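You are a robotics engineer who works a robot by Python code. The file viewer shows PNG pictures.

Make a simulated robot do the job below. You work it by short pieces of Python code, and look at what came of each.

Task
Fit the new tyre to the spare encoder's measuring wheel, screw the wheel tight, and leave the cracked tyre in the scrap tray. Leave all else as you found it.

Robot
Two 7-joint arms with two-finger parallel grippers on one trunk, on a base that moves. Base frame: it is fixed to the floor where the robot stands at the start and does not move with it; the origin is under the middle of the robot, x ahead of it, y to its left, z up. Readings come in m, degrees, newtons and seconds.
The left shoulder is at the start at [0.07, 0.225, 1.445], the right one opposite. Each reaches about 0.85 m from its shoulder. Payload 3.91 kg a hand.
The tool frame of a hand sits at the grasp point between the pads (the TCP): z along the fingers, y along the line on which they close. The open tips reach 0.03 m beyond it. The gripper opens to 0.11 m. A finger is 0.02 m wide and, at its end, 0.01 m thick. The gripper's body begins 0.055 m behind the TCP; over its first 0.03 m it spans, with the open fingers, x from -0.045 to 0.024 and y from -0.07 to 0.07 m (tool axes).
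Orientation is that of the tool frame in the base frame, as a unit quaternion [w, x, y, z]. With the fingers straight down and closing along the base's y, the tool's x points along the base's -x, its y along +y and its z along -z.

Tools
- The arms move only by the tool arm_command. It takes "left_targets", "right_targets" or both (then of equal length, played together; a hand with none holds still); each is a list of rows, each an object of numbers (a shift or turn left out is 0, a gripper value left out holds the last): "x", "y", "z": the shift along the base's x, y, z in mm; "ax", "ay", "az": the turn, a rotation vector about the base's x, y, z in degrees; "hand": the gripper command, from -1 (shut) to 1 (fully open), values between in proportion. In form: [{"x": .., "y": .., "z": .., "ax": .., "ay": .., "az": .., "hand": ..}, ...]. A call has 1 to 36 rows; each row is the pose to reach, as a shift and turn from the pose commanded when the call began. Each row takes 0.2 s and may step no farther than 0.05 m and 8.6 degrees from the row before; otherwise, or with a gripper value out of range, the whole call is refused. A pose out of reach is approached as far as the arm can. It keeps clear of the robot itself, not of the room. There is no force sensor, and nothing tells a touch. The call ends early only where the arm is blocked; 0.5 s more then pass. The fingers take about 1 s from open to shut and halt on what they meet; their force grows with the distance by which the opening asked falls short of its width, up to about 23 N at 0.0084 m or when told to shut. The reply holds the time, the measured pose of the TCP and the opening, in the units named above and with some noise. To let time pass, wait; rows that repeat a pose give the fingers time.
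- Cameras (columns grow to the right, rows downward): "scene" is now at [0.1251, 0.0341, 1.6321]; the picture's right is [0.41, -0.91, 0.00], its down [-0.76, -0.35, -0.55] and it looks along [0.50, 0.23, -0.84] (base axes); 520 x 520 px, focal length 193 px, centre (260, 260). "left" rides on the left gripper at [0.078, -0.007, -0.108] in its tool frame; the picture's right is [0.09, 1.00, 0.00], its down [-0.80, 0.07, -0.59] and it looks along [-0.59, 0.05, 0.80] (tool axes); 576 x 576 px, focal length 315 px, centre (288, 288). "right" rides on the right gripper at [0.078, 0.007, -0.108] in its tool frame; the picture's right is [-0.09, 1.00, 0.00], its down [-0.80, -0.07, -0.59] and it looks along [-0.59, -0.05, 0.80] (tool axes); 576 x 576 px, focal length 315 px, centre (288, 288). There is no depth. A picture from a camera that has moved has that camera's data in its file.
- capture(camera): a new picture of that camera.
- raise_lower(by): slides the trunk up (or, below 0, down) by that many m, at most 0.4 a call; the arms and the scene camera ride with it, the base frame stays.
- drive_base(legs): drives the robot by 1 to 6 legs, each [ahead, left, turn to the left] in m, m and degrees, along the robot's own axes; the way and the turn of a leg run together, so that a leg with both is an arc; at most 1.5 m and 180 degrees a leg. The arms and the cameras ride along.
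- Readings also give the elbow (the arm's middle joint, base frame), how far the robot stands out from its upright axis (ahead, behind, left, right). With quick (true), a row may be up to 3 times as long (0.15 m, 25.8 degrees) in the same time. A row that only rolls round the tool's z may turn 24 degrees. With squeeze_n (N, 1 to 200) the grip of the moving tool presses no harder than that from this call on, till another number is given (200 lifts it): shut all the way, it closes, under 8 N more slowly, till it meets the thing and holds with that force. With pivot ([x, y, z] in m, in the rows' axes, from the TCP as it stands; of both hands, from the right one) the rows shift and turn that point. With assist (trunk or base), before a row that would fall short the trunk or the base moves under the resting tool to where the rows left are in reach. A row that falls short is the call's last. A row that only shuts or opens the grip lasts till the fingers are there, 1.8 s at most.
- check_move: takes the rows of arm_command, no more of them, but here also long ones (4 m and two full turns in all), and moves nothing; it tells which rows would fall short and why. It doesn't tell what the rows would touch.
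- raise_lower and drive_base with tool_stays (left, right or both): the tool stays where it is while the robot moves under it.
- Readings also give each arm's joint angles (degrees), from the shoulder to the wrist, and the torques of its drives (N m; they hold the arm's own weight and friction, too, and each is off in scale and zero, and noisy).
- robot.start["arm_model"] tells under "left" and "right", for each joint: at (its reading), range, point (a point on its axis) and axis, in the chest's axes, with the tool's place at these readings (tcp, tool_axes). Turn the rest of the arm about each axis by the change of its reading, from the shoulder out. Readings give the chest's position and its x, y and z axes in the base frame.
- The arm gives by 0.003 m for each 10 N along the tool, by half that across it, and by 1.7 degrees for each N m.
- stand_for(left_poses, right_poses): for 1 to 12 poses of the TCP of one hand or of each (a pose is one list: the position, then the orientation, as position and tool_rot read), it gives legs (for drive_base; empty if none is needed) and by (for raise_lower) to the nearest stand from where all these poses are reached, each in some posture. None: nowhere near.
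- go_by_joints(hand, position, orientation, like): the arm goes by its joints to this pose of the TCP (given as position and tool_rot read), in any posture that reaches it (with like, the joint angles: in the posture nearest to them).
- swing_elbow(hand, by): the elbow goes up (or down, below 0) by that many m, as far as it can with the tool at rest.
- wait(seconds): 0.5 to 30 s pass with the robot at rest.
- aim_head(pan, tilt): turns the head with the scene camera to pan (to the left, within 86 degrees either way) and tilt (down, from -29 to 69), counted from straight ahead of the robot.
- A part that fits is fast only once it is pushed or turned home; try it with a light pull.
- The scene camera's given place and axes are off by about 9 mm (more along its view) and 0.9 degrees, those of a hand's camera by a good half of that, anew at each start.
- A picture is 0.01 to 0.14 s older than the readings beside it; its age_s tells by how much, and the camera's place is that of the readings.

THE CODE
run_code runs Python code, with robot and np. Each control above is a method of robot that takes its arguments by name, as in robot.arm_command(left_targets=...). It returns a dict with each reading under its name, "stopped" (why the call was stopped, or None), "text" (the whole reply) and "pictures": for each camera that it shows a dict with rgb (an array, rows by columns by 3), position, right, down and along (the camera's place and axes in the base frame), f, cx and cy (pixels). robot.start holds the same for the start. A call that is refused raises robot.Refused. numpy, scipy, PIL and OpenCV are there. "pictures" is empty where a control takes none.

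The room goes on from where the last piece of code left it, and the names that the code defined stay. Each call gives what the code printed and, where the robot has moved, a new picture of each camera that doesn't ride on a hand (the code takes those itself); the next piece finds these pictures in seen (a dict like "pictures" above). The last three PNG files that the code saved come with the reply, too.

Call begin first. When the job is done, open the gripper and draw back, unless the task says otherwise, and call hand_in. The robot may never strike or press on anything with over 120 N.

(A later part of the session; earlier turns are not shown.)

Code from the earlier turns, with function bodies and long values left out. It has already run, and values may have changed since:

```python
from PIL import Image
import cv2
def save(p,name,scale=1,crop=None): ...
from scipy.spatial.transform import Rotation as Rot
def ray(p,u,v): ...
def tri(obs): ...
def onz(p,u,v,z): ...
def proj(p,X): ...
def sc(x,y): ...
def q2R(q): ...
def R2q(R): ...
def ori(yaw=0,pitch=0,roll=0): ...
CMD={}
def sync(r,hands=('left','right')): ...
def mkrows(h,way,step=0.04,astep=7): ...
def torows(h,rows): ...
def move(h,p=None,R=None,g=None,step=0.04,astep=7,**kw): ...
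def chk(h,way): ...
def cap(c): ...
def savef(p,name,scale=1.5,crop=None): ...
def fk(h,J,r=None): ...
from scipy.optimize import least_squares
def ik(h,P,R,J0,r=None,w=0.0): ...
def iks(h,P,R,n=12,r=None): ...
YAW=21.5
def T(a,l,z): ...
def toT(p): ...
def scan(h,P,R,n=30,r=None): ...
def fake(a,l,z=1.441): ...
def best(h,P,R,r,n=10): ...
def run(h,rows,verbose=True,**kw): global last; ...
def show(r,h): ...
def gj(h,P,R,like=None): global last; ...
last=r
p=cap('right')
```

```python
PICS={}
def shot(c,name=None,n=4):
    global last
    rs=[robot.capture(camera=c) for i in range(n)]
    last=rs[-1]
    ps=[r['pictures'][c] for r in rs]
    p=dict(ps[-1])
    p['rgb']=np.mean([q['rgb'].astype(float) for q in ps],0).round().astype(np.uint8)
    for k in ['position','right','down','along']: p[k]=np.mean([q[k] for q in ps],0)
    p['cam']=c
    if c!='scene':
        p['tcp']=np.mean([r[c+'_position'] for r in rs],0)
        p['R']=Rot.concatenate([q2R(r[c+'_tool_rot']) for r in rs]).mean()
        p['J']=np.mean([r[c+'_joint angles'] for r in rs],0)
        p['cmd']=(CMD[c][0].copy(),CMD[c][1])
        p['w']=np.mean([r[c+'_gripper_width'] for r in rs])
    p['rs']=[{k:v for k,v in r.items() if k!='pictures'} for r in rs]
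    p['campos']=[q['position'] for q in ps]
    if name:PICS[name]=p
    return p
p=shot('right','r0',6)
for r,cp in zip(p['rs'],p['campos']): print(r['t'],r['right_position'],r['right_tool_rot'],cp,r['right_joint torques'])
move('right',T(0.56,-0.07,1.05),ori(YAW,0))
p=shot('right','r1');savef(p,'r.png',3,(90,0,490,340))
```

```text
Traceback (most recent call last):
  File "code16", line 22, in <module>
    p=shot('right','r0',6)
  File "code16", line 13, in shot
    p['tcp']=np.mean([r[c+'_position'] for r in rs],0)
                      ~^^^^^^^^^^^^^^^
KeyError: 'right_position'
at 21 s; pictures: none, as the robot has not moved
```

```python
for i in range(4):
    r=robot.capture(camera='right');print({k:v for k,v in r.items() if k!='pictures'},{k:v for k,v in r['pictures']['right'].items() if k!='rgb'})
for i in range(4):
    r=robot.wait(seconds=0.5);print(r['t'],r['right_position'],r['right_tool_rot'],r['right_joint angles'],r['right_joint torques'],r['chest position'],r['robot x, y, heading'])
    print(robot.capture(camera='right')['pictures']['right']['position'])
last=r
```

```text
{'stopped': None, 'text': 'taken', 'taken': ''} {'position': array([ 0.4545, -0.0488,  1.2837]), 'right': array([-0.2813,  0.9595,  0.0147]), 'down': array([0.6632, 0.1833, 0.7257]), 'along': array([ 0.6936,  0.2138, -0.6879]), 'f': 314.6, 'cx': 288.0, 'cy': 288.0, 'age_s': 0.11}
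{'stopped': None, 'text': 'taken', 'taken': ''} {'position': array([ 0.4545, -0.0488,  1.2837]), 'right': array([-0.2813,  0.9595,  0.0147]), 'down': array([0.6632, 0.1833, 0.7257]), 'along': array([ 0.6936,  0.2138, -0.6879]), 'f': 314.6, 'cx': 288.0, 'cy': 288.0, 'age_s': 0.11}
{'stopped': None, 'text': 'taken', 'taken': ''} {'position': array([ 0.4545, -0.0488,  1.2837]), 'right': array([-0.2813,  0.9595,  0.0147]), 'down': array([0.6632, 0.1833, 0.7257]), 'along': array([ 0.6936,  0.2138, -0.6879]), 'f': 314.6, 'cx': 288.0, 'cy': 288.0, 'age_s': 0.11}
{'stopped': None, 'text': 'taken', 'taken': ''} {'position': array([ 0.4545, -0.0488,  1.2837]), 'right': array([-0.2813,  0.9595,  0.0147]), 'down': array([0.6632, 0.1833, 0.7257]), 'along': array([ 0.6936,  0.2138, -0.6879]), 'f': 314.6, 'cx': 288.0, 'cy': 288.0, 'age_s': 0.11}
21.7 [0.5451, -0.0208, 1.1894] [0.087, -0.185, 0.979, 0.015] [111.3, 61.1, -111.6, 126.5, -77.3, -2.8, 154.1] [10.93, -2.47, 6.62, -0.75, 0.19, -0.11, 0.0] [0.0777, 0.0473, 1.4392] [0.0736, 0.0462, 21.5]
[ 0.4546 -0.0485  1.2835]
22.2 [0.545, -0.0208, 1.1894] [0.087, -0.185, 0.979, 0.015] [111.3, 61.1, -111.6, 126.6, -77.3, -2.8, 154.1] [11.22, -2.1, 6.87, -0.85, 0.19, -0.09, 0.01] [0.0777, 0.0473, 1.4392] [0.0736, 0.0462, 21.5]
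[ 0.4545 -0.0485  1.2835]
22.7 [0.545, -0.0208, 1.1894] [0.087, -0.185, 0.979, 0.015] [111.3, 61.1, -111.6, 126.6, -77.3, -2.8, 154.1] [11.26, -1.96, 6.67, -0.94, 0.16, -0.11, -0.03] [0.0777, 0.0473, 1.4392] [0.0736, 0.0462, 21.5]
[ 0.4545 -0.0485  1.2835]
23.2 [0.545, -0.0208, 1.1894] [0.087, -0.185, 0.979, 0.015] [111.3, 61.1, -111.6, 126.6, -77.3, -2.8, 154.1] [11.14, -1.96, 6.61, -0.94, 0.22, -0.16, -0.01] [0.0777, 0.0473, 1.4392] [0.0736, 0.0462, 21.5]
[ 0.4545 -0.0485  1.2835]
at 23 s; pictures: scene
```

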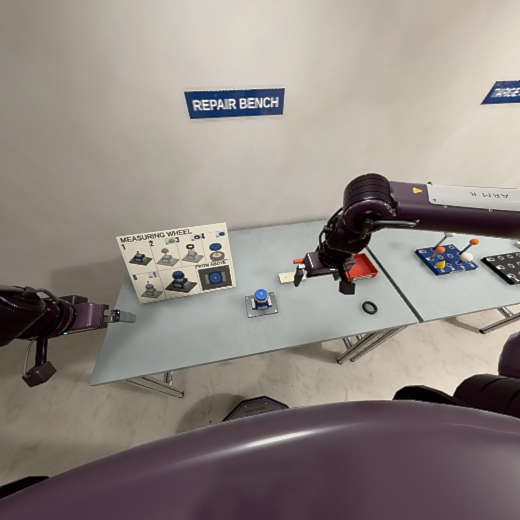

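```python
def shot(c,name=None,settle=0.5):
    global last
    if settle: last=robot.wait(seconds=settle)
    r=last
    p=dict(robot.capture(camera=c)['pictures'][c]);p['cam']=c
    if c!='scene':
        p['tcp']=np.array(r[c+'_position']);p['R']=q2R(r[c+'_tool_rot']);p['J']=r[c+'_joint angles'];p['w']=r[c+'_gripper_width']
        p['cmd']=(CMD[c][0].copy(),CMD[c][1])
    if name:PICS[name]=p
    return p
p=shot('right','r0')
move('right',T(0.56,-0.07,1.05),ori(YAW,0))
p=shot('right','r1');savef(p,'r.png',3,(90,0,490,340))
```

```text
right t 25.5 T [ 0.5587 -0.0694  1.0488] err [-1.3  0.6 -1.2] rot [-0.2  0.2  0.3] w 0.1098 J [89.6, 21.5, -114.1, 89.5, -65.8, -0.3, 157.7] stopped None
at 26 s; pictures: scene, r.png
```

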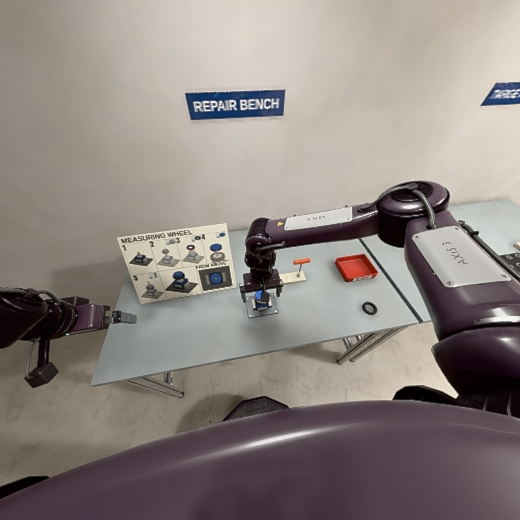

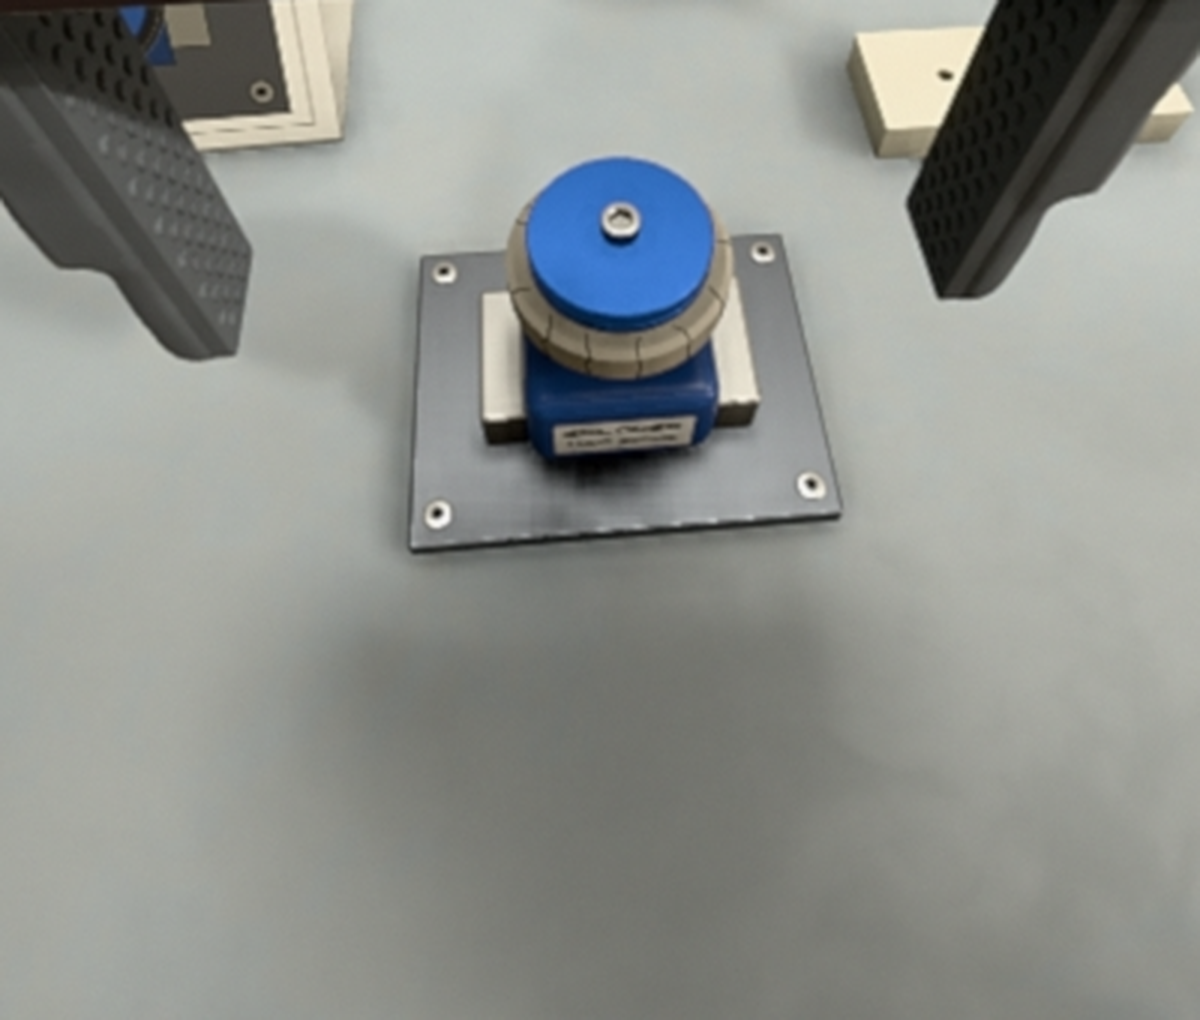

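```python
def fl(p,x,y,scale,crop=(0,0,576,576)):
    # pixel in flipped, scaled crop -> original pixel (centre-of-pixel index convention)
    return (p,crop[2]-x/scale-0.5,crop[3]-y/scale-0.5)
c1=(90,0,490,340)
F={}
for n,a,b in [('scr',(312,762),(620,217)),('fl',(248,905),(437,513)),('fr',(431,889),(811,484)),('br',(441,771),(762,250)),('hole',(551,678),(945,74))]:
    x,e=tri([fl(PICS['r0'],*a,2),fl(PICS['r1'],*b,3,c1)]);F[n]=x;print(n,toT(x),e)
F['bl']=onz(*fl(PICS['r1'],443,271,3,c1),F['fl'][2])
C=toT(F['scr'])
names=[]
for i,yw in enumerate([0,60,120,180,240,300]):
    move('right',T(C[0],C[1],1.05+0.02*(i%2)),ori(YAW+yw,0),astep=8,verbose=True)
    shot('right',f'c{i}');names.append(f'c{i}')
def mont(ims,cols,name):
    h,w=ims[0].shape[:2];rows=(len(ims)+cols-1)//cols
    M=np.zeros((rows*h,cols*w,3),np.uint8)
    for i,im in enumerate(ims): M[i//cols*h:i//cols*h+h,i%cols*w:i%cols*w+w]=im
    Image.fromarray(M).save(name)
mont([PICS[n]['rgb'][::-1,::-1] for n in names],3,'m.png')
```

```text
scr [ 0.6065 -0.0741  0.9612] [0.0007599030162845295, 0.0007599030162845702]
fl [ 0.5657 -0.0173  0.8712] [0.00047944356103192797, 0.0004794435610321726]
fr [ 0.5649 -0.1293  0.8701] [0.0005465227684315233, 0.0005465227684316903]
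br [ 0.6473 -0.1299  0.8688] [0.0006742595753913981, 0.0006742595753914292]
hole [ 0.7155 -0.2143  0.8777] [0.00042605456423041763, 0.0004260545642302445]
right t 27.0 T [ 0.6061 -0.0729  1.0507] err [-0.4  1.1  0.7] rot [-0.2  0.2  0.3] w 0.1098 J [89.1, 17.8, -114.0, 77.7, -66.1, 4.1, 150.6] stopped None
right t 30.2 T [ 0.6071 -0.0734  1.0699] err [ 0.6  0.6 -0.1] rot [-0.3  0.  -0. ] w 0.1098 J [98.5, 15.2, -125.0, 82.0, -58.6, 12.3, 97.6] stopped None
right t 32.8 T [ 0.6054 -0.073   1.0516] err [-1.1  1.   1.6] rot [ 0.1 -0.1 -0. ] w 0.1098 J [97.6, 14.8, -126.3, 81.4, -56.5, 11.9, 37.8] stopped None
right t 35.3 T [ 0.6069 -0.0744  1.0688] err [ 0.4 -0.3 -1.2] rot [-0.1  0.2  0.1] w 0.1098 J [99.8, 14.6, -126.6, 82.3, -57.3, 13.7, -21.5] stopped None
right t 37.8 T [ 0.6069 -0.0735  1.0508] err [0.4 0.5 0.8] rot [-0.1  0.2 -0.1] w 0.1098 J [97.7, 14.2, -126.9, 80.9, -56.3, 12.7, -82.1] stopped None
right t 40.3 T [ 0.6052 -0.0731  1.0695] err [-1.3  1.  -0.5] rot [-0.2 -0.1 -0. ] w 0.1098 J [101.2, 14.3, -127.7, 83.5, -56.4, 14.1, -140.2] stopped None
at 41 s; pictures: scene, m.png
```

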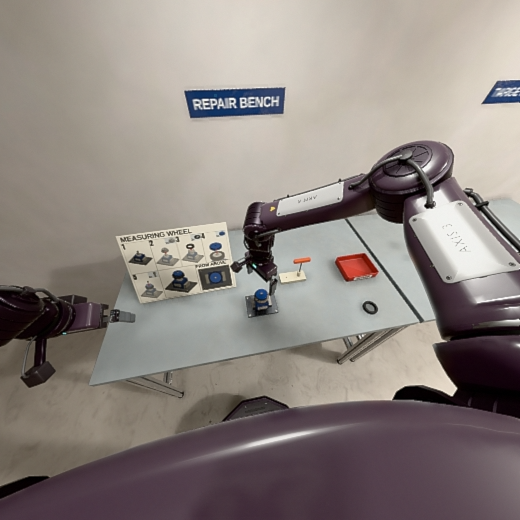

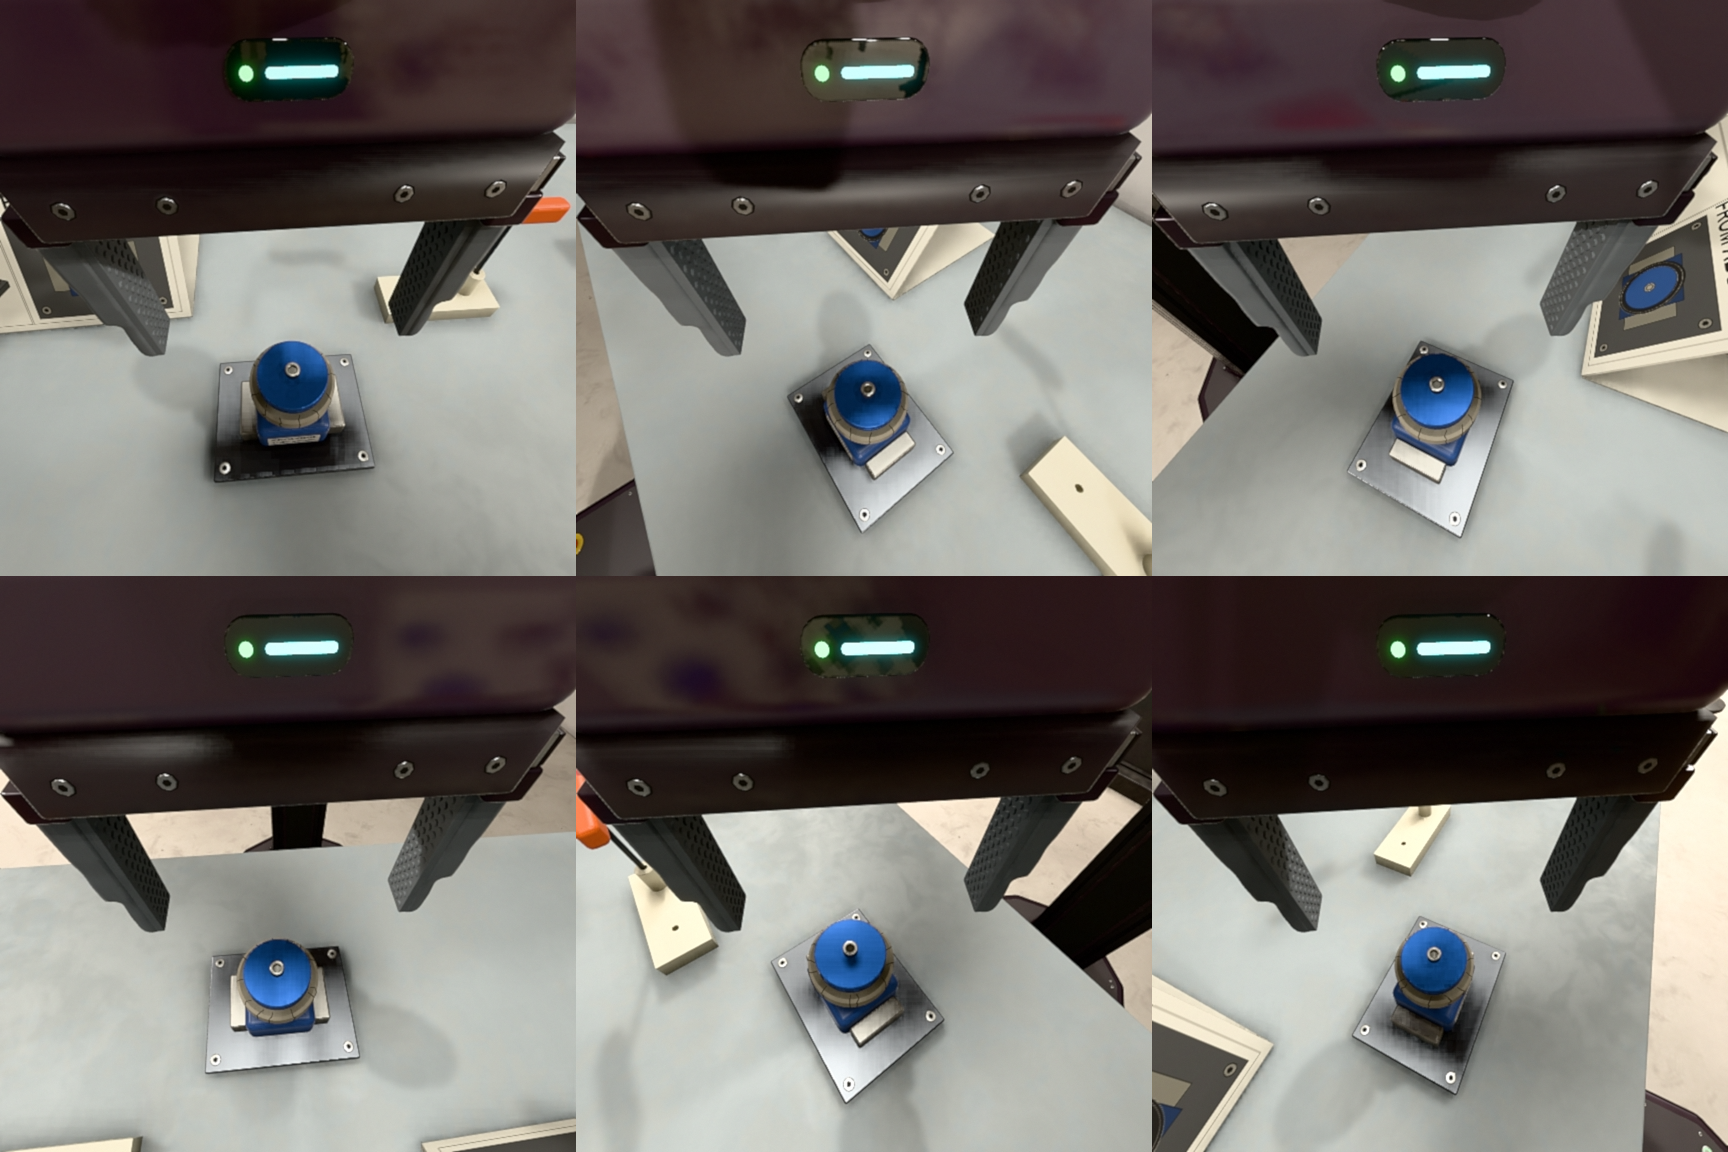

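```python
move('right',T(C[0],C[1],1.06),ori(YAW+150,0),astep=8,verbose=False)
move('right',T(C[0],C[1],1.06),ori(YAW+40,0),astep=8)
def around(yw,pt,d,dz=0.0):
    R=ori(YAW+yw,pt);return T(C[0],C[1],0.96+dz)-R.apply([0,0,d]),R
for i,(yw,pt,d) in enumerate([(30,0,0.045),(30,25,0.06),(50,45,0.075)]):
    P,R=around(yw,pt,d,0.005)
    print(toT(P),'cam',toT(P+R.apply([0.078,0.007,-0.108])))
    move('right',P,R)
    shot('right',f'd{i}');names.append(f'd{i}')
mont([PICS[n]['rgb'][::-1,::-1] for n in names[6:]],3,'m.png')
```

```text
right t 49.1 T [ 0.6072 -0.0729  1.0593] err [ 0.7  1.1 -0.7] rot [-0.3  0.2  0.2] w 0.1098 J [89.7, 19.4, -110.1, 79.2, -70.2, 3.4, 110.1] stopped None
[ 0.6065 -0.0741  1.01  ] cam [ 0.5354 -0.107   1.118 ]
right t 50.0 T [ 0.6079 -0.074   1.0106] err [1.4 0.  0.6] rot [-0.1  0.1 -0.2] w 0.1098 J [83.2, 17.8, -110.0, 73.7, -66.9, -0.4, 117.0] stopped None
[ 0.5845 -0.0867  1.0194] cam [ 0.4803 -0.1388  1.0843]
right t 51.8 T [ 0.5839 -0.0862  1.0189] err [-0.6  0.5 -0.5] rot [-0.3  0.1 -0.1] w 0.1098 J [80.4, 40.2, -110.8, 102.7, -41.7, -24.8, 113.2] stopped None
[ 0.5724 -0.1147  1.018 ] cam [ 0.4825 -0.2109  1.0392]
right t 54.3 T [ 0.5723 -0.1131  1.0189] err [-0.1  1.6  0.9] rot [-0.   0.1  0.1] w 0.1098 J [75.6, 56.8, -119.0, 106.4, -6.1, -9.5, 73.5] stopped None
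at 55 s; pictures: scene, m.png
```

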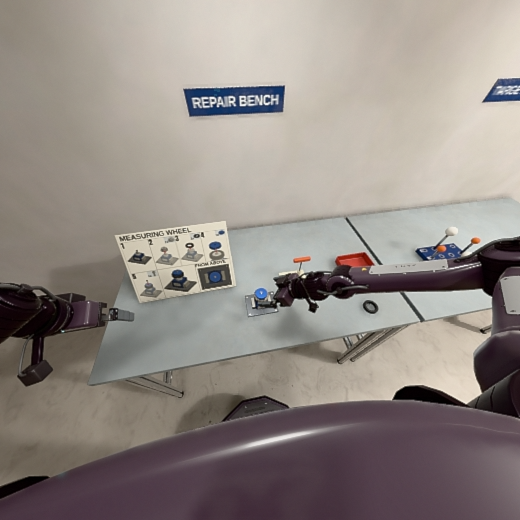

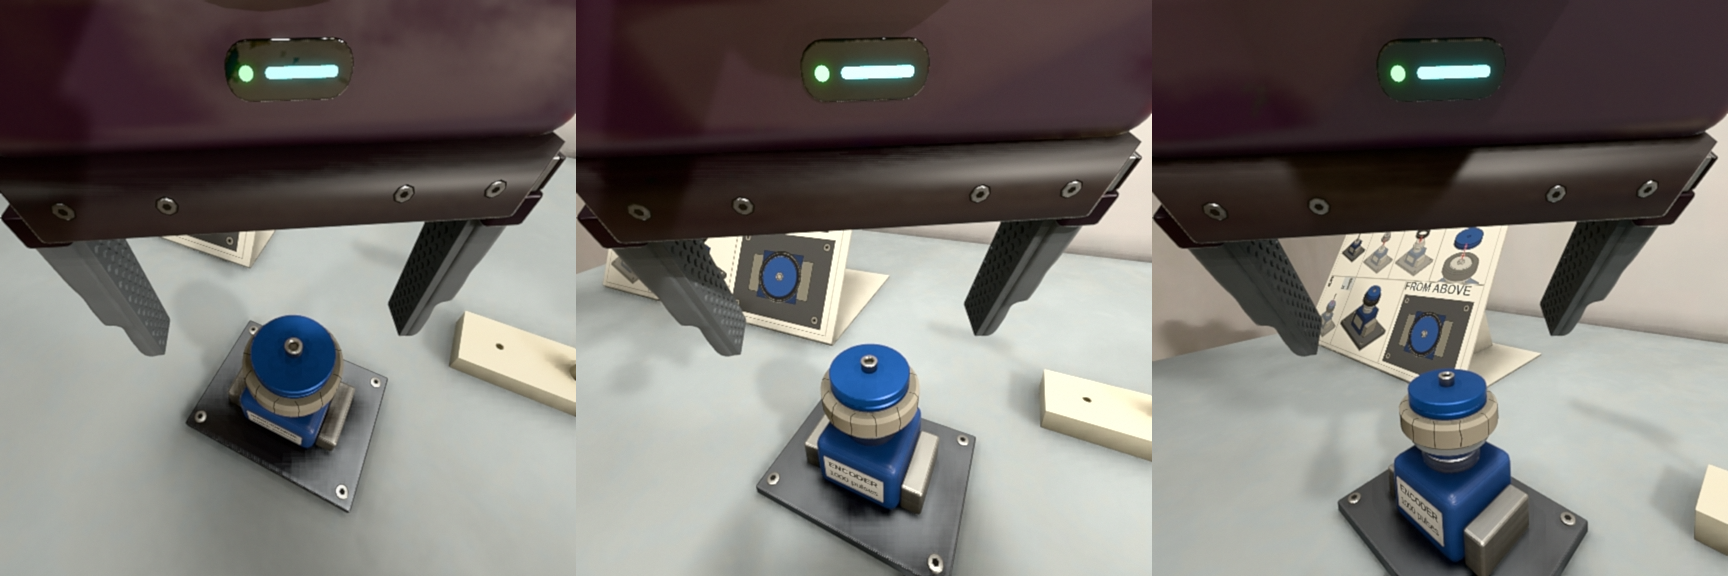

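```python
def m2(n,x,y,col=0,row=0): return (575-(x-576*col),575-(y-576*row))
OBS={
'c0':dict(scr=(292,369),fl=(225,467),fr=(363,455),br=(345,361),bl=(228,370)),
'c1':dict(scr=(867,388),fl=(864,514),fr=(940,449),br=(868,353),bl=(798,398),hole=(1079,488)),
'c2':dict(scr=(1436,383),a=(1360,464),b=(1454,518),c=(1502,384),d=(1423,349)),
'c3':dict(scr=(276,967),br=(215,1059),bl=(348,1046),fl=(332,953),fr=(219,963)),
'c4':dict(scr=(850,947),br=(782,962),bl=(848,1083),fl=(930,1015),fr=(856,916),hole=(675,928)),
'c5':dict(scr=(1433,953),a=(1364,1029),b=(1450,1077),c=(1495,955),d=(1423,924),hole=(1403,843)),
'd0':dict(scr=(293,345),fl=(200,416),fr=(342,491),br=(375,381),bl=(252,328),hole=(499,346)),
'd1':dict(scr=(868,360),fl=(773,478),fr=(936,562),br=(962,440),hole=(1087,399)),
'd2':dict(scr=(1446,375),fl=(1354,497),br=(1568,518)),
}
def blob(p,u,v,rad=3.0):
    g=cv2.cvtColor(p['rgb'],cv2.COLOR_RGB2GRAY).astype(float)
    k=cv2.GaussianBlur(g,(0,0),rad*0.9)-cv2.GaussianBlur(g,(0,0),rad*0.45)
    u0,v0=int(round(u)),int(round(v))
    w=k[v0-2:v0+3,u0-2:u0+3];j,i=np.unravel_index(w.argmax(),w.shape);u0+=i-2;v0+=j-2
    du=(k[v0,u0+1]-k[v0,u0-1])/2/(2*k[v0,u0]-k[v0,u0+1]-k[v0,u0-1]);dv=(k[v0+1,u0]-k[v0-1,u0])/2/(2*k[v0,u0]-k[v0+1,u0]-k[v0-1,u0])
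    return u0+du+0.5,v0+dv+0.5   # continuous coords, pixel centre = i+0.5
obs=[]
for n,d in OBS.items():
    for k,(x,y) in d.items():
        u,v=575-x%576,575-y%576
        # identify by projection
        kk=min(F,key=lambda f:np.linalg.norm(proj(PICS[n],F[f])-[u,v])) if k not in('scr','hole') else k
        if k not in('scr','hole'): kk=min(['fl','fr','bl','br'],key=lambda f:np.linalg.norm(proj(PICS[n],F[f])-[u,v]))
        uv=blob(PICS[n],u,v,3.0) if kk!='scr' else (u+0.5,v+0.5)
        obs.append((n,kk,np.array(uv)))
for n,pts in [('r0',dict(fl=(248,905),fr=(431,889),br=(441,771),hole=(551,678),scr=(312,762)))]:
    for k,(x,y) in pts.items():
        u,v=576-x/2-.5,576-y/2-.5;obs.append((n,k,np.array(blob(PICS[n],u,v,2.2) if k!='scr' else (u+.5,v+.5))))
for k,(x,y) in dict(scr=(620,217),fl=(437,513),fr=(811,484),br=(762,250),hole=(945,74),bl=(443,271)).items():
    _,u,v=fl(None,x,y,3,c1);obs.append(('r1',k,np.array(blob(PICS['r1'],u,v) if k!='scr' else (u+.5,v+.5))))
def adj(p,x):
    M=np.array([p['right'],p['down'],p['along']]).T
    U,_,Vt=np.linalg.svd(M);M=U@Vt
    M2=M@Rot.from_rotvec(x[3:6]).as_matrix()
    q=dict(p);q['position']=p['position']+M@x[:3];q['right'],q['down'],q['along']=M2.T
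    if len(x)>6:q['f']=p['f']*(1+x[6])
    return q
def bundle(obs,keys,nx=6):
    def res(z):
        x=z[:nx];P={k:z[nx+3*i:nx+3+3*i] for i,k in enumerate(keys)}
        cams={n:adj(PICS[n],x) for n in set(o[0] for o in obs)}
        return np.concatenate([(proj(cams[n],P[k])-uv)*(0.5 if k=='scr' else 1) for n,k,uv in obs]+[x[:3]/0.005*0.3,x[3:6]/0.01*0.3])
    z0=np.r_[np.zeros(nx),np.concatenate([F[k] for k in keys])]
    s=least_squares(res,z0,x_scale=0.001)
    print('rms',np.sqrt(np.mean(s.fun**2)),'x',s.x[:nx])
    print('sd',np.sqrt(np.diag(np.linalg.inv(s.jac.T@s.jac)))[:nx+3]*np.sqrt(np.mean(s.fun**2)))
    return s.x[:nx],{k:s.x[nx+3*i:nx+3+3*i] for i,k in enumerate(keys)},s.fun
keys=['scr','fl','fr','bl','br','hole']
x,P,fun=bundle(obs,keys)
for k in P:print(k,toT(P[k]))
for (n,k,uv),e in zip(obs,fun[:-6].reshape(-1,2)):print(n,k,np.round(e,1),end='; ')
x7,P7,fun=bundle(obs,keys,7)
```

```text
rms 0.6737191117743019 x [-0.0024 -0.0031  0.0029 -0.0139 -0.0022 -0.0043]
sd [0.0005 0.0008 0.0008 0.0022 0.0018 0.0024 0.0003 0.0003 0.0008]
scr [ 0.61   -0.0778  0.9587]
fl [ 0.5694 -0.0217  0.8699]
fr [ 0.5691 -0.1337  0.8686]
bl [ 0.6512 -0.022   0.8705]
br [ 0.6507 -0.1335  0.8707]
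hole [ 0.7196 -0.2179  0.8785]
c0 scr [0.3 0.1]; c0 fl [0.4 0.1]; c0 fr [ 1.  -0.1]; c0 br [ 0.8 -0.1]; c0 bl [ 0.2 -0.1]; c1 scr [0.  0.2]; c1 fr [ 0.1 -0.7]; c1 br [-0.   0.4]; c1 bl [ 0.1 -0.3]; c1 fl [-0.1 -0.2]; c1 hole [-0.6  0.3]; c2 scr [-0.5 -0.3]; c2 fr [-0.9 -0.8]; c2 br [-0.7 -0.2]; c2 bl [-0.5 -0.6]; c2 fl [-0.6 -0.8]; c3 scr [-0.6  0.8]; c3 br [-0.6  1.4]; c3 bl [-1.1  1.2]; c3 fl [-0.3  1.7]; c3 fr [-0.4  0.6]; c4 scr [0.1 0.2]; c4 br [-0.   0.7]; c4 bl [0.  0.4]; c4 fl [-0.1  0.4]; c4 fr [0.2 0.5]; c4 hole [-0.2  0.1]; c5 scr [0.7 0. ]; c5 bl [1.7 0. ]; c5 fl [ 1.8 -0.2]; c5 fr [ 1.3 -0.2]; c5 br [ 1.  -0.2]; c5 hole [ 1.  -0.3]; d0 scr [-0.  -0.9]; d0 fl [-0.2 -1.1]; d0 fr [-0.1 -1.7]; d0 br [ 0.1 -1. ]; d0 bl [-0.3 -1.2]; d0 hole [ 0.1 -1.6]; d1 scr [0.  0.2]; d1 fl [0.6 1.1]; d1 fr [0.6 0.8]; d1 br [0.7 1.6]; d1 hole [0.6 0.3]; d2 scr [-0.1 -0.1]; d2 fl [ 0.4 -0.8]; d2 br [-1.5 -0.7]; r0 fl [-0.3 -0.2]; r0 fr [-0.3 -0.6]; r0 br [ 0.1 -1.1]; r0 hole [ 0.1 -0.2]; r0 scr [-0.1 -0.1]; r1 scr [-0.5  0.3]; r1 fl [-0.8  0.7]; r1 fr [-0.8  0.5]; r1 br [-0.5  0.5]; r1 hole [-0.7  0.8]; r1 bl [-0.7  0.5]; rms 0.6735036799995496 x [-0.0025 -0.0031  0.0027 -0.0136 -0.0021 -0.0043  0.0015]
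sd [0.0005 0.0008 0.0013 0.0025 0.0019 0.0024 0.0052 0.0003 0.0003 0.0008]
at 55 s; pictures: none, as the robot has not moved
```

```python
def camtool(p):
    M=np.array([p['right'],p['down'],p['along']]).T
    return p['R'].inv().apply(p['position']-p['tcp']), p['R'].inv().as_matrix()@M
ct=[camtool(PICS[n]) for n in names]
print(np.array([c[0] for c in ct]))
CT={'right':(np.mean([c[0] for c in ct],0),Rot.from_matrix([c[1] for c in ct]).mean().as_matrix())}
def withpose(p,P,R):
    t,M=CT[p['cam']];q=dict(p);q['position']=P+R.apply(t);q['right'],q['down'],q['along']=(R.as_matrix()@M).T;return q
PB=dict(PICS)
for al,be in [(0,0),(0.5,0.5),(1,1),(0,1),(1,0)]:
    for n in PB:
        p=PB[n];Pm=p['tcp']*al+(1-al)*p['cmd'][0];Rm=Rot.from_rotvec(be*(p['R']*p['cmd'][1].inv()).as_rotvec())*p['cmd'][1]
        PICS[n]=withpose(p,Pm,Rm)
    print(al,be);bundle(obs,keys)
PICS.update(PB)
```

```text
[[ 0.0756  0.0099 -0.1091]
 [ 0.0776  0.0077 -0.1081]
 [ 0.0756  0.0055 -0.1103]
 [ 0.0775  0.0048 -0.1085]
 [ 0.0782  0.0065 -0.1082]
 [ 0.0781  0.0074 -0.1093]
 [ 0.0769  0.0089 -0.1091]
 [ 0.0771  0.0071 -0.1092]
 [ 0.0767  0.0071 -0.1068]]
0 0
rms 0.622113763613723 x [-0.0023 -0.004   0.0039 -0.0146 -0.0029 -0.0059]
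sd [0.0005 0.0007 0.0007 0.002  0.0017 0.0022 0.0003 0.0003 0.0007]
0.5 0.5
rms 0.5561979988930682 x [-0.0027 -0.0043  0.0036 -0.0165 -0.0004 -0.0083]
sd [0.0004 0.0006 0.0006 0.0018 0.0015 0.002  0.0003 0.0003 0.0006]
1 1
rms 0.7560809616549646 x [-0.0031 -0.0045  0.0031 -0.0184  0.0019 -0.0107]
sd [0.0006 0.0009 0.0009 0.0025 0.002  0.0027 0.0003 0.0004 0.0008]
0 1
rms 0.675388144472912 x [-0.0028 -0.0035  0.0026 -0.0131  0.0003 -0.0088]
sd [0.0005 0.0008 0.0008 0.0022 0.0018 0.0024 0.0003 0.0003 0.0008]
1 0
rms 0.8830054925770562 x [-0.0025 -0.005   0.0042 -0.0198 -0.0015 -0.0079]
sd [0.0006 0.001  0.001  0.0029 0.0024 0.0031 0.0004 0.0004 0.001 ]
at 55 s; pictures: none, as the robot has not moved
```

```python
def toolfromcam(p):
    t,M=CT[p['cam']];Mc=Rot.from_matrix(np.array([p['right'],p['down'],p['along']]).T)
    R=Mc*Rot.from_matrix(M).inv();return R
def blend(p,wp,wr):
    t,M=CT[p['cam']]
    Rc=toolfromcam(p);R0_=p['cmd'][1]
    Rm=Rot.from_rotvec(wr[0]*(p['R']*R0_.inv()).as_rotvec()+wr[1]*(Rc*R0_.inv()).as_rotvec())*R0_
    Pc=p['position']-Rc.apply(t)
    Pm=p['cmd'][0]+wp[0]*(p['tcp']-p['cmd'][0])+wp[1]*(Pc-p['cmd'][0])
    return withpose(p,Pm,Rm)
for n in names:
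    p=PB[n];Rc=toolfromcam(p);print(n,toT(p['tcp']-p['cmd'][0])*1000,toT(p['position']-Rc.apply(CT['right'][0])-p['cmd'][0])*1000,np.degrees((Rc*p['R'].inv()).as_rotvec()))
for wp,wr in [((0,0.5),(0,0.5)),((0.3,0.3),(0.3,0.3)),((0.5,0.5),(0.5,0.5)),((0.3,0.3),(0.5,0.5)),((0.2,0.2),(0.3,0.3))]:
    for n in PB: PICS[n]=blend(PB[n],wp,wr)
    print(wp,wr);x,P,fun=bundle(obs,keys);print(toT(P['scr']),toT(P['hole']))
PICS.update(PB)
```

```text
c0 [-1.5884 -0.1035  0.3   ] [-0.1495  2.3501  0.6832] [-0.0528 -0.0118 -0.1056]
c1 [0.8786 0.4295 0.    ] [ 0.1456  0.5352 -0.4736] [0.1396 0.068  0.0224]
c2 [-0.0602 -1.1353 -0.6   ] [0.4485 0.6449 0.8805] [-0.1419  0.0388  0.0992]
c3 [ 0.6446 -0.9831 -0.9   ] [ 1.3082  1.1181 -1.2572] [-0.1331 -0.1431 -0.0265]
c4 [0.3372 0.9651 0.9   ] [0.4006 2.4681 0.2902] [0.0985 0.0194 0.0493]
c5 [-1.2755  0.4181 -0.4   ] [-1.8312  1.5366  0.0342] [-0.0007  0.1285  0.0334]
d0 [ 1.0675 -0.1824  0.7   ] [0.6252 1.2568 1.182 ] [-0.0461 -0.2146  0.1039]
d1 [-0.881   0.0958 -0.0785] [-0.9182 -0.3121  0.3315] [ 0.0736  0.0333 -0.1577]
d2 [-0.1812  1.4837  0.667 ] [ 1.0191  2.5992 -0.2962] [ 0.0724 -0.0471 -0.0254]
(0, 0.5) (0, 0.5)
rms 0.4188076599983972 x [-0.0024 -0.0036  0.0036 -0.0143 -0.0024 -0.0051]
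sd [0.0003 0.0005 0.0005 0.0014 0.0011 0.0015 0.0002 0.0002 0.0005]
[ 0.6099 -0.0784  0.9586] [ 0.7191 -0.2176  0.8789]
(0.3, 0.3) (0.3, 0.3)
rms 0.4600750863936033 x [-0.0026 -0.004   0.0035 -0.0156 -0.0011 -0.0068]
sd [0.0003 0.0005 0.0005 0.0015 0.0012 0.0016 0.0002 0.0002 0.0005]
[ 0.6098 -0.0787  0.9586] [ 0.7192 -0.2174  0.8794]
(0.5, 0.5) (0.5, 0.5)
rms 0.6084353164744387 x [-0.0028 -0.0039  0.0031 -0.0162 -0.0001 -0.0074]
sd [0.0004 0.0007 0.0007 0.002  0.0016 0.0021 0.0003 0.0003 0.0007]
[ 0.6098 -0.0784  0.9586] [ 0.7196 -0.2174  0.8795]
(0.3, 0.3) (0.5, 0.5)
rms 0.4642878559804449 x [-0.0028 -0.0039  0.0032 -0.0153  0.0002 -0.0082]
sd [0.0003 0.0005 0.0005 0.0015 0.0012 0.0016 0.0002 0.0002 0.0005]
[ 0.6098 -0.0788  0.9585] [ 0.7195 -0.2176  0.8794]
(0.2, 0.2) (0.3, 0.3)
rms 0.4554956278938446 x [-0.0026 -0.004   0.0035 -0.0151 -0.001  -0.0072]
sd [0.0003 0.0005 0.0005 0.0015 0.0012 0.0016 0.0002 0.0002 0.0005]
[ 0.6098 -0.0789  0.9585] [ 0.7192 -0.2175  0.8794]
at 55 s; pictures: none, as the robot has not moved
```

```python
for n in PB: PICS[n]=blend(PB[n],(0.1,0.45),(0.1,0.45))
x,P,fun=bundle(obs,keys);XC={'right':x};F.update(P);PICS.update(PB)
def cal(p,w=(0.1,0.45)):
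    if isinstance(p,str):p=PICS[p]
    return adj(blend(p,w,w),XC[p['cam']])
AX=toT(F['scr'])[:2].copy();print(AX,toT(F['scr']),toT(F['hole']))
def view(p,center,half,name=None,scale=8,circles=(),pts=(),flip=True,lines=()):
    # zoomed crop about a 3D point or pixel; overlays in T frame
    c=proj(p,T(*center)) if len(center)==3 else np.array(center,float)
    u0,v0=int(round(c[0]))-half,int(round(c[1]))-half
    im=np.array(Image.fromarray(p['rgb']).crop((u0,v0,u0+2*half,v0+2*half)).resize((2*half*scale,)*2,Image.BICUBIC))
    def px(X): return (proj(p,T(*X))-[u0,v0])*scale-0.5
    for cc in circles:
        (a,l,z),r=cc[:2];col=cc[2] if len(cc)>2 else (255,0,0)
        for t in np.linspace(0,2*np.pi,48,endpoint=False):
            q=px((a+r*np.cos(t),l+r*np.sin(t),z));cv2.circle(im,(int(round(q[0])),int(round(q[1]))),1,col,-1)
    for X in pts:
        q=px(X);cv2.drawMarker(im,(int(round(q[0])),int(round(q[1]))),(0,255,0),cv2.MARKER_CROSS,10,1)
    for A,B in lines:
        cv2.line(im,tuple(int(round(t)) for t in px(A)),tuple(int(round(t)) for t in px(B)),(255,0,255),1)
    if flip: im=im[::-1,::-1].copy()
    if name: Image.fromarray(im).save(name)
    S=2*half*scale
    def back(x,y):
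        if flip:x,y=S-1-x,S-1-y
        return (p,u0+(x+.5)/scale,v0+(y+.5)/scale)
    view.back=back
    return im
p=cal('d2')
view(p,(*AX,0.935),65,'a.png',9,pts=[(*AX,z) for z in np.arange(0.90,0.965,0.01)])
view(cal('d0'),(*AX,0.9586),20,'b.png',24,circles=[((*AX,0.9586),0.005)])
```

```text
rms 0.42516017449868815 x [-0.0025 -0.0037  0.0036 -0.0147 -0.002  -0.0056]
sd [0.0003 0.0005 0.0005 0.0014 0.0011 0.0015 0.0002 0.0002 0.0005]
[ 0.6099 -0.0785] [ 0.6099 -0.0785  0.9586] [ 0.7192 -0.2176  0.8791]
at 55 s; pictures: a.png, b.png
```

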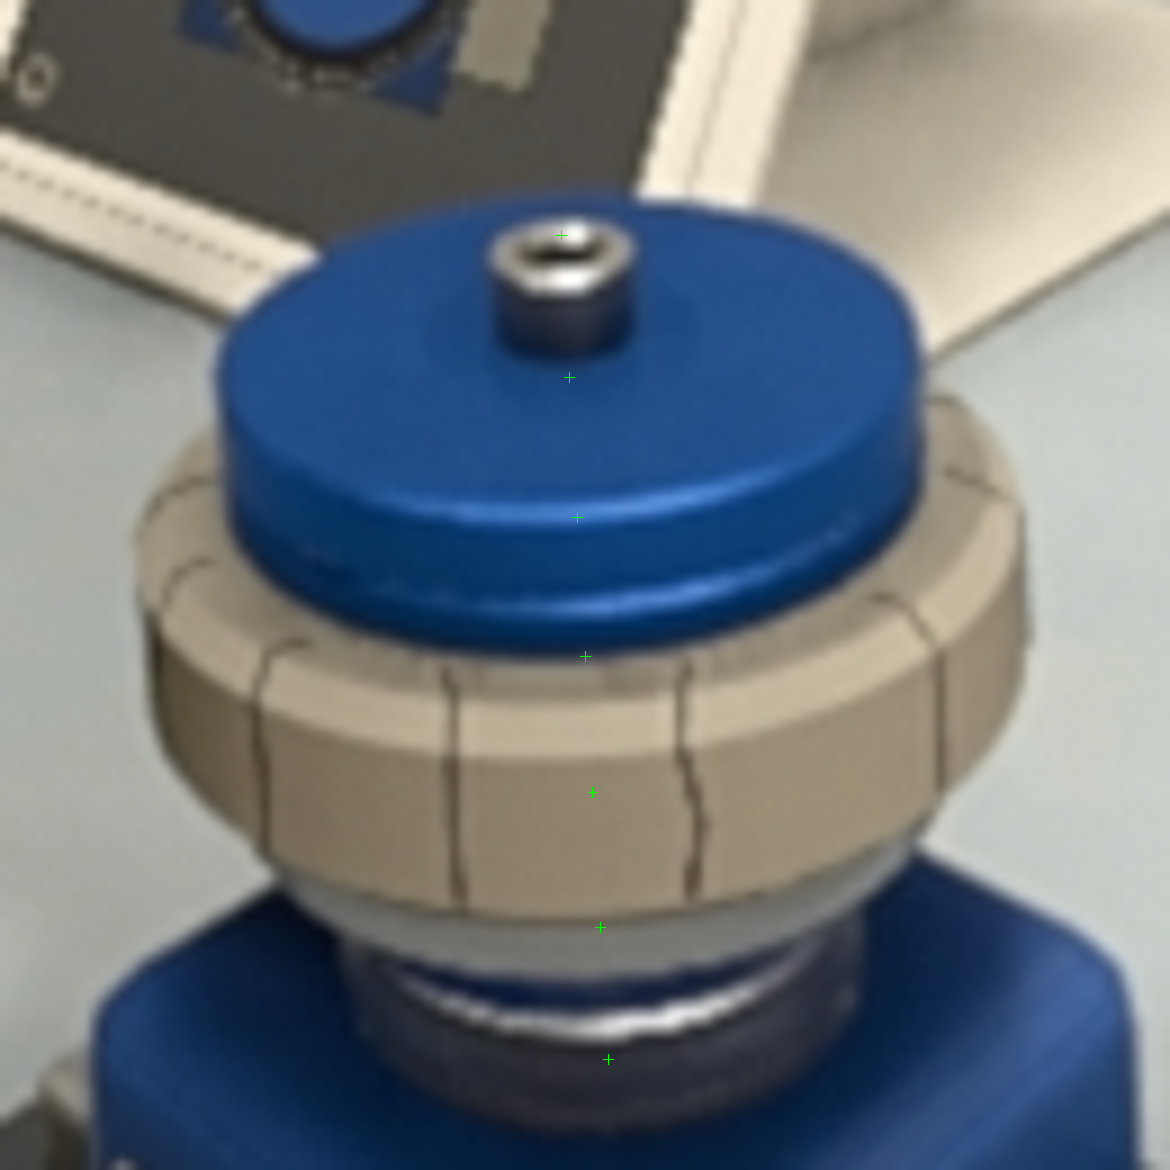

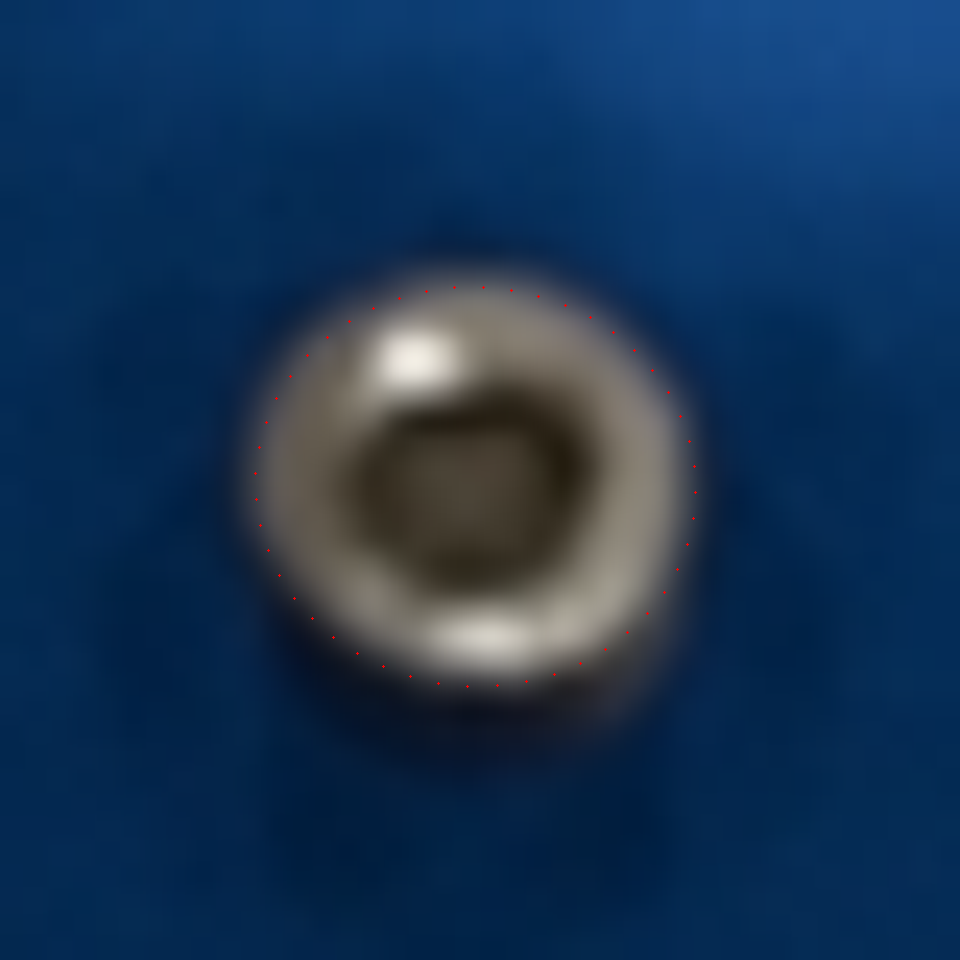

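```python
p=cal('d2');view(p,(*AX,0.935),65,None,9);b=view.back
def fitcirc(pts,r0,z0,ax=None,free=False):
    ax=AX if ax is None else ax
    def f(z):
        c=z[2:4] if free else ax
        return [np.linalg.norm(toT(onz(*q,z[1]))[:2]-c)-z[0] for q in pts]
    s=least_squares(f,[r0,z0]+(list(ax) if free else []),x_scale=0.001);return s.x,np.round(s.fun*1000,2)
print('disc top',fitcirc([b(*q) for q in [(570,515),(570,197),(217,380),(920,340),(350,485),(800,470)]],0.023,0.952))
print('disc bot',fitcirc([b(*q) for q in [(570,657),(230,520),(922,490),(350,620),(800,605)]],0.023,0.942))
print('tyre top outer',fitcirc([b(*q) for q in [(570,760),(137,560),(1025,530),(260,700),(940,650)]],0.03,0.942))
print('tyre low outer',fitcirc([b(*q) for q in [(570,922),(148,690),(1030,650),(262,852),(942,795)]],0.03,0.93))
print('hub',fitcirc([b(*q) for q in [(590,982),(290,885),(900,865)]],0.024,0.925))
print('head',fitcirc([b(*q) for q in [(490,255),(636,250),(563,215),(563,292)]],0.005,0.958))
print('headbot',fitcirc([b(*q) for q in [(496,325),(632,320),(565,360)]],0.005,0.952))
```

```text
disc top (array([0.0235, 0.9529]), array([ 0.19,  0.16, -0.22, -0.16, -0.47,  0.5 ]))
disc bot (array([0.0232, 0.9438]), array([ 0.22, -0.  ,  0.09, -0.31,  0.  ]))
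tyre top outer (array([0.0296, 0.9412]), array([ 0.13, -0.16,  0.25, -0.26,  0.05]))
tyre low outer (array([0.0295, 0.9313]), array([ 0.3 , -0.1 ,  0.29,  0.04, -0.53]))
hub (array([0.0235, 0.9229]), array([-0.02, -0.19,  0.21]))
head (array([0.0055, 0.9588]), array([-0.76, -0.59,  0.67,  0.68]))
headbot (array([0.0047, 0.9534]), array([ 0.15, -0.16,  0.01]))
at 55 s; pictures: none, as the robot has not moved
```

```python
move('right',T(0.58,-0.12,1.09),ori(YAW+30,20))
move('right',T(0.65,-0.26,1.04),ori(YAW,15))
shot('right','k0')
move('right',T(0.70,-0.26,1.08),ori(YAW+70,0))
shot('right','k1')
move('right',T(0.72,-0.33,1.03),ori(YAW+80,25))
shot('right','k2')
mont([PICS[n]['rgb'][::-1,::-1] for n in ['k0','k1','k2']],3,'m.png')
print(last['chest position'])
```

```text
right t 56.4 T [ 0.58   -0.1192  1.0912] err [-0.   0.8  1.2] rot [ 0.2 -0.1 -0.1] w 0.1098 J [90.7, 45.5, -109.2, 108.7, -54.3, -15.8, 118.9] stopped None
right t 57.9 T [ 0.6507 -0.2593  1.0391] err [ 0.7  0.7 -0.9] rot [ 0.   0.1 -0.1] w 0.1098 J [86.6, 47.2, -111.0, 85.8, -54.5, -10.1, 127.8] stopped None
right t 61.6 T [ 0.7006 -0.2591  1.081 ] err [0.6 0.9 1. ] rot [-0.  0. -0.] w 0.1098 J [96.1, 26.1, -126.2, 57.3, -63.4, 22.0, 54.6] stopped None
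right t 64.1 T [ 0.7203 -0.3293  1.0289] err [ 0.3  0.7 -1.1] rot [-0.1 -0.1  0.1] w 0.1098 J [82.5, 30.3, -127.2, 33.1, -43.5, 51.2, 33.0] stopped None
[0.0777, 0.0476, 1.4325]
at 65 s; pictures: scene, m.png
```

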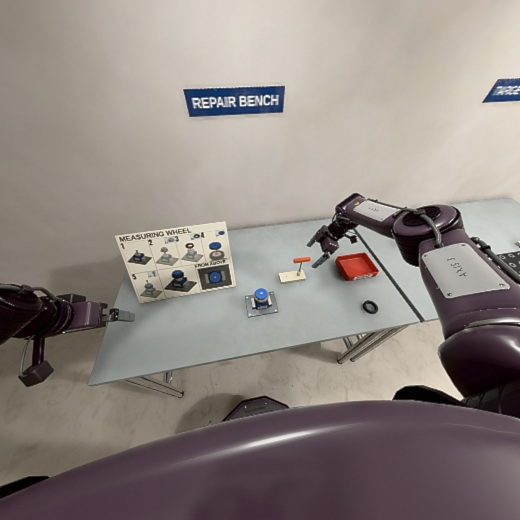

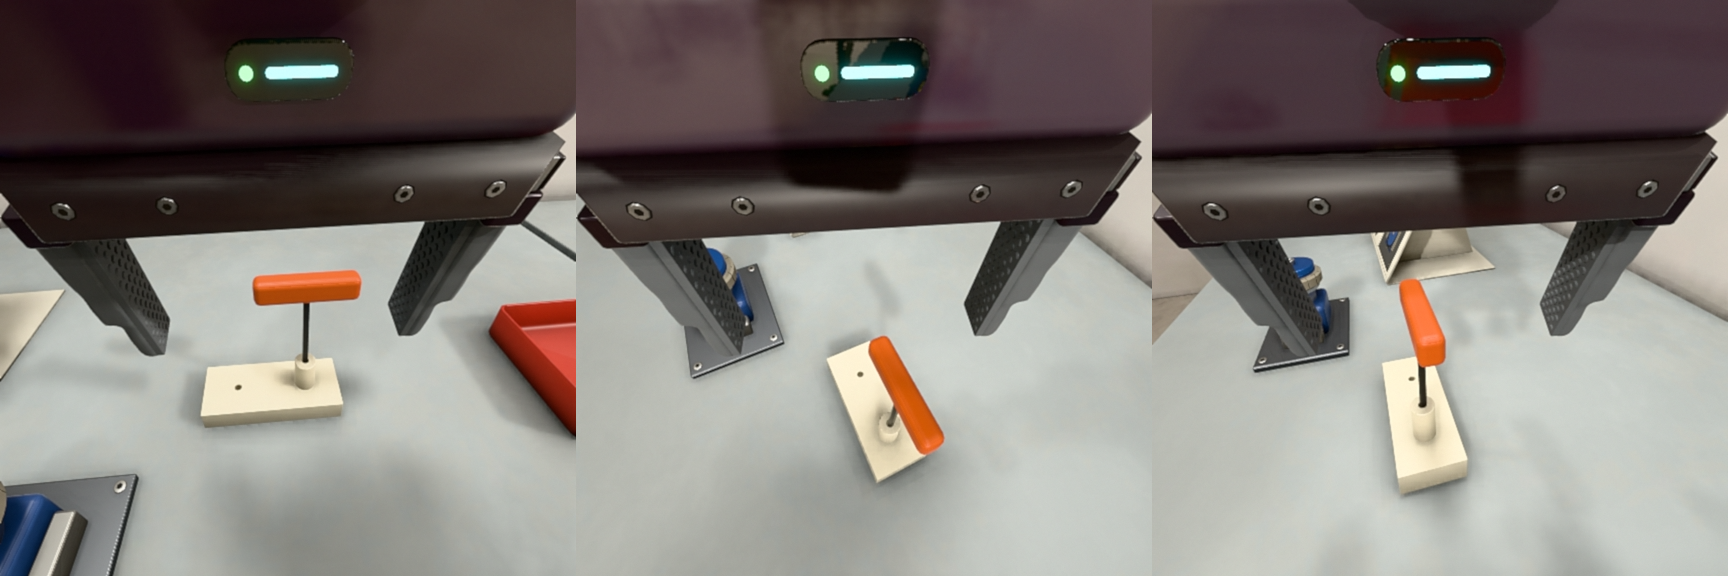

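```python
B={}
for n,c in [('k0',(576-285,576-345)),('k1',(576-305,576-405)),('k2',(576-272,576-385))]:
    view(cal(n),c,110 if n=='k2' else 90,n+'.png',6);B[n]=view.back
```

```text
at 65 s; pictures: k0.png, k1.png, k2.png
```

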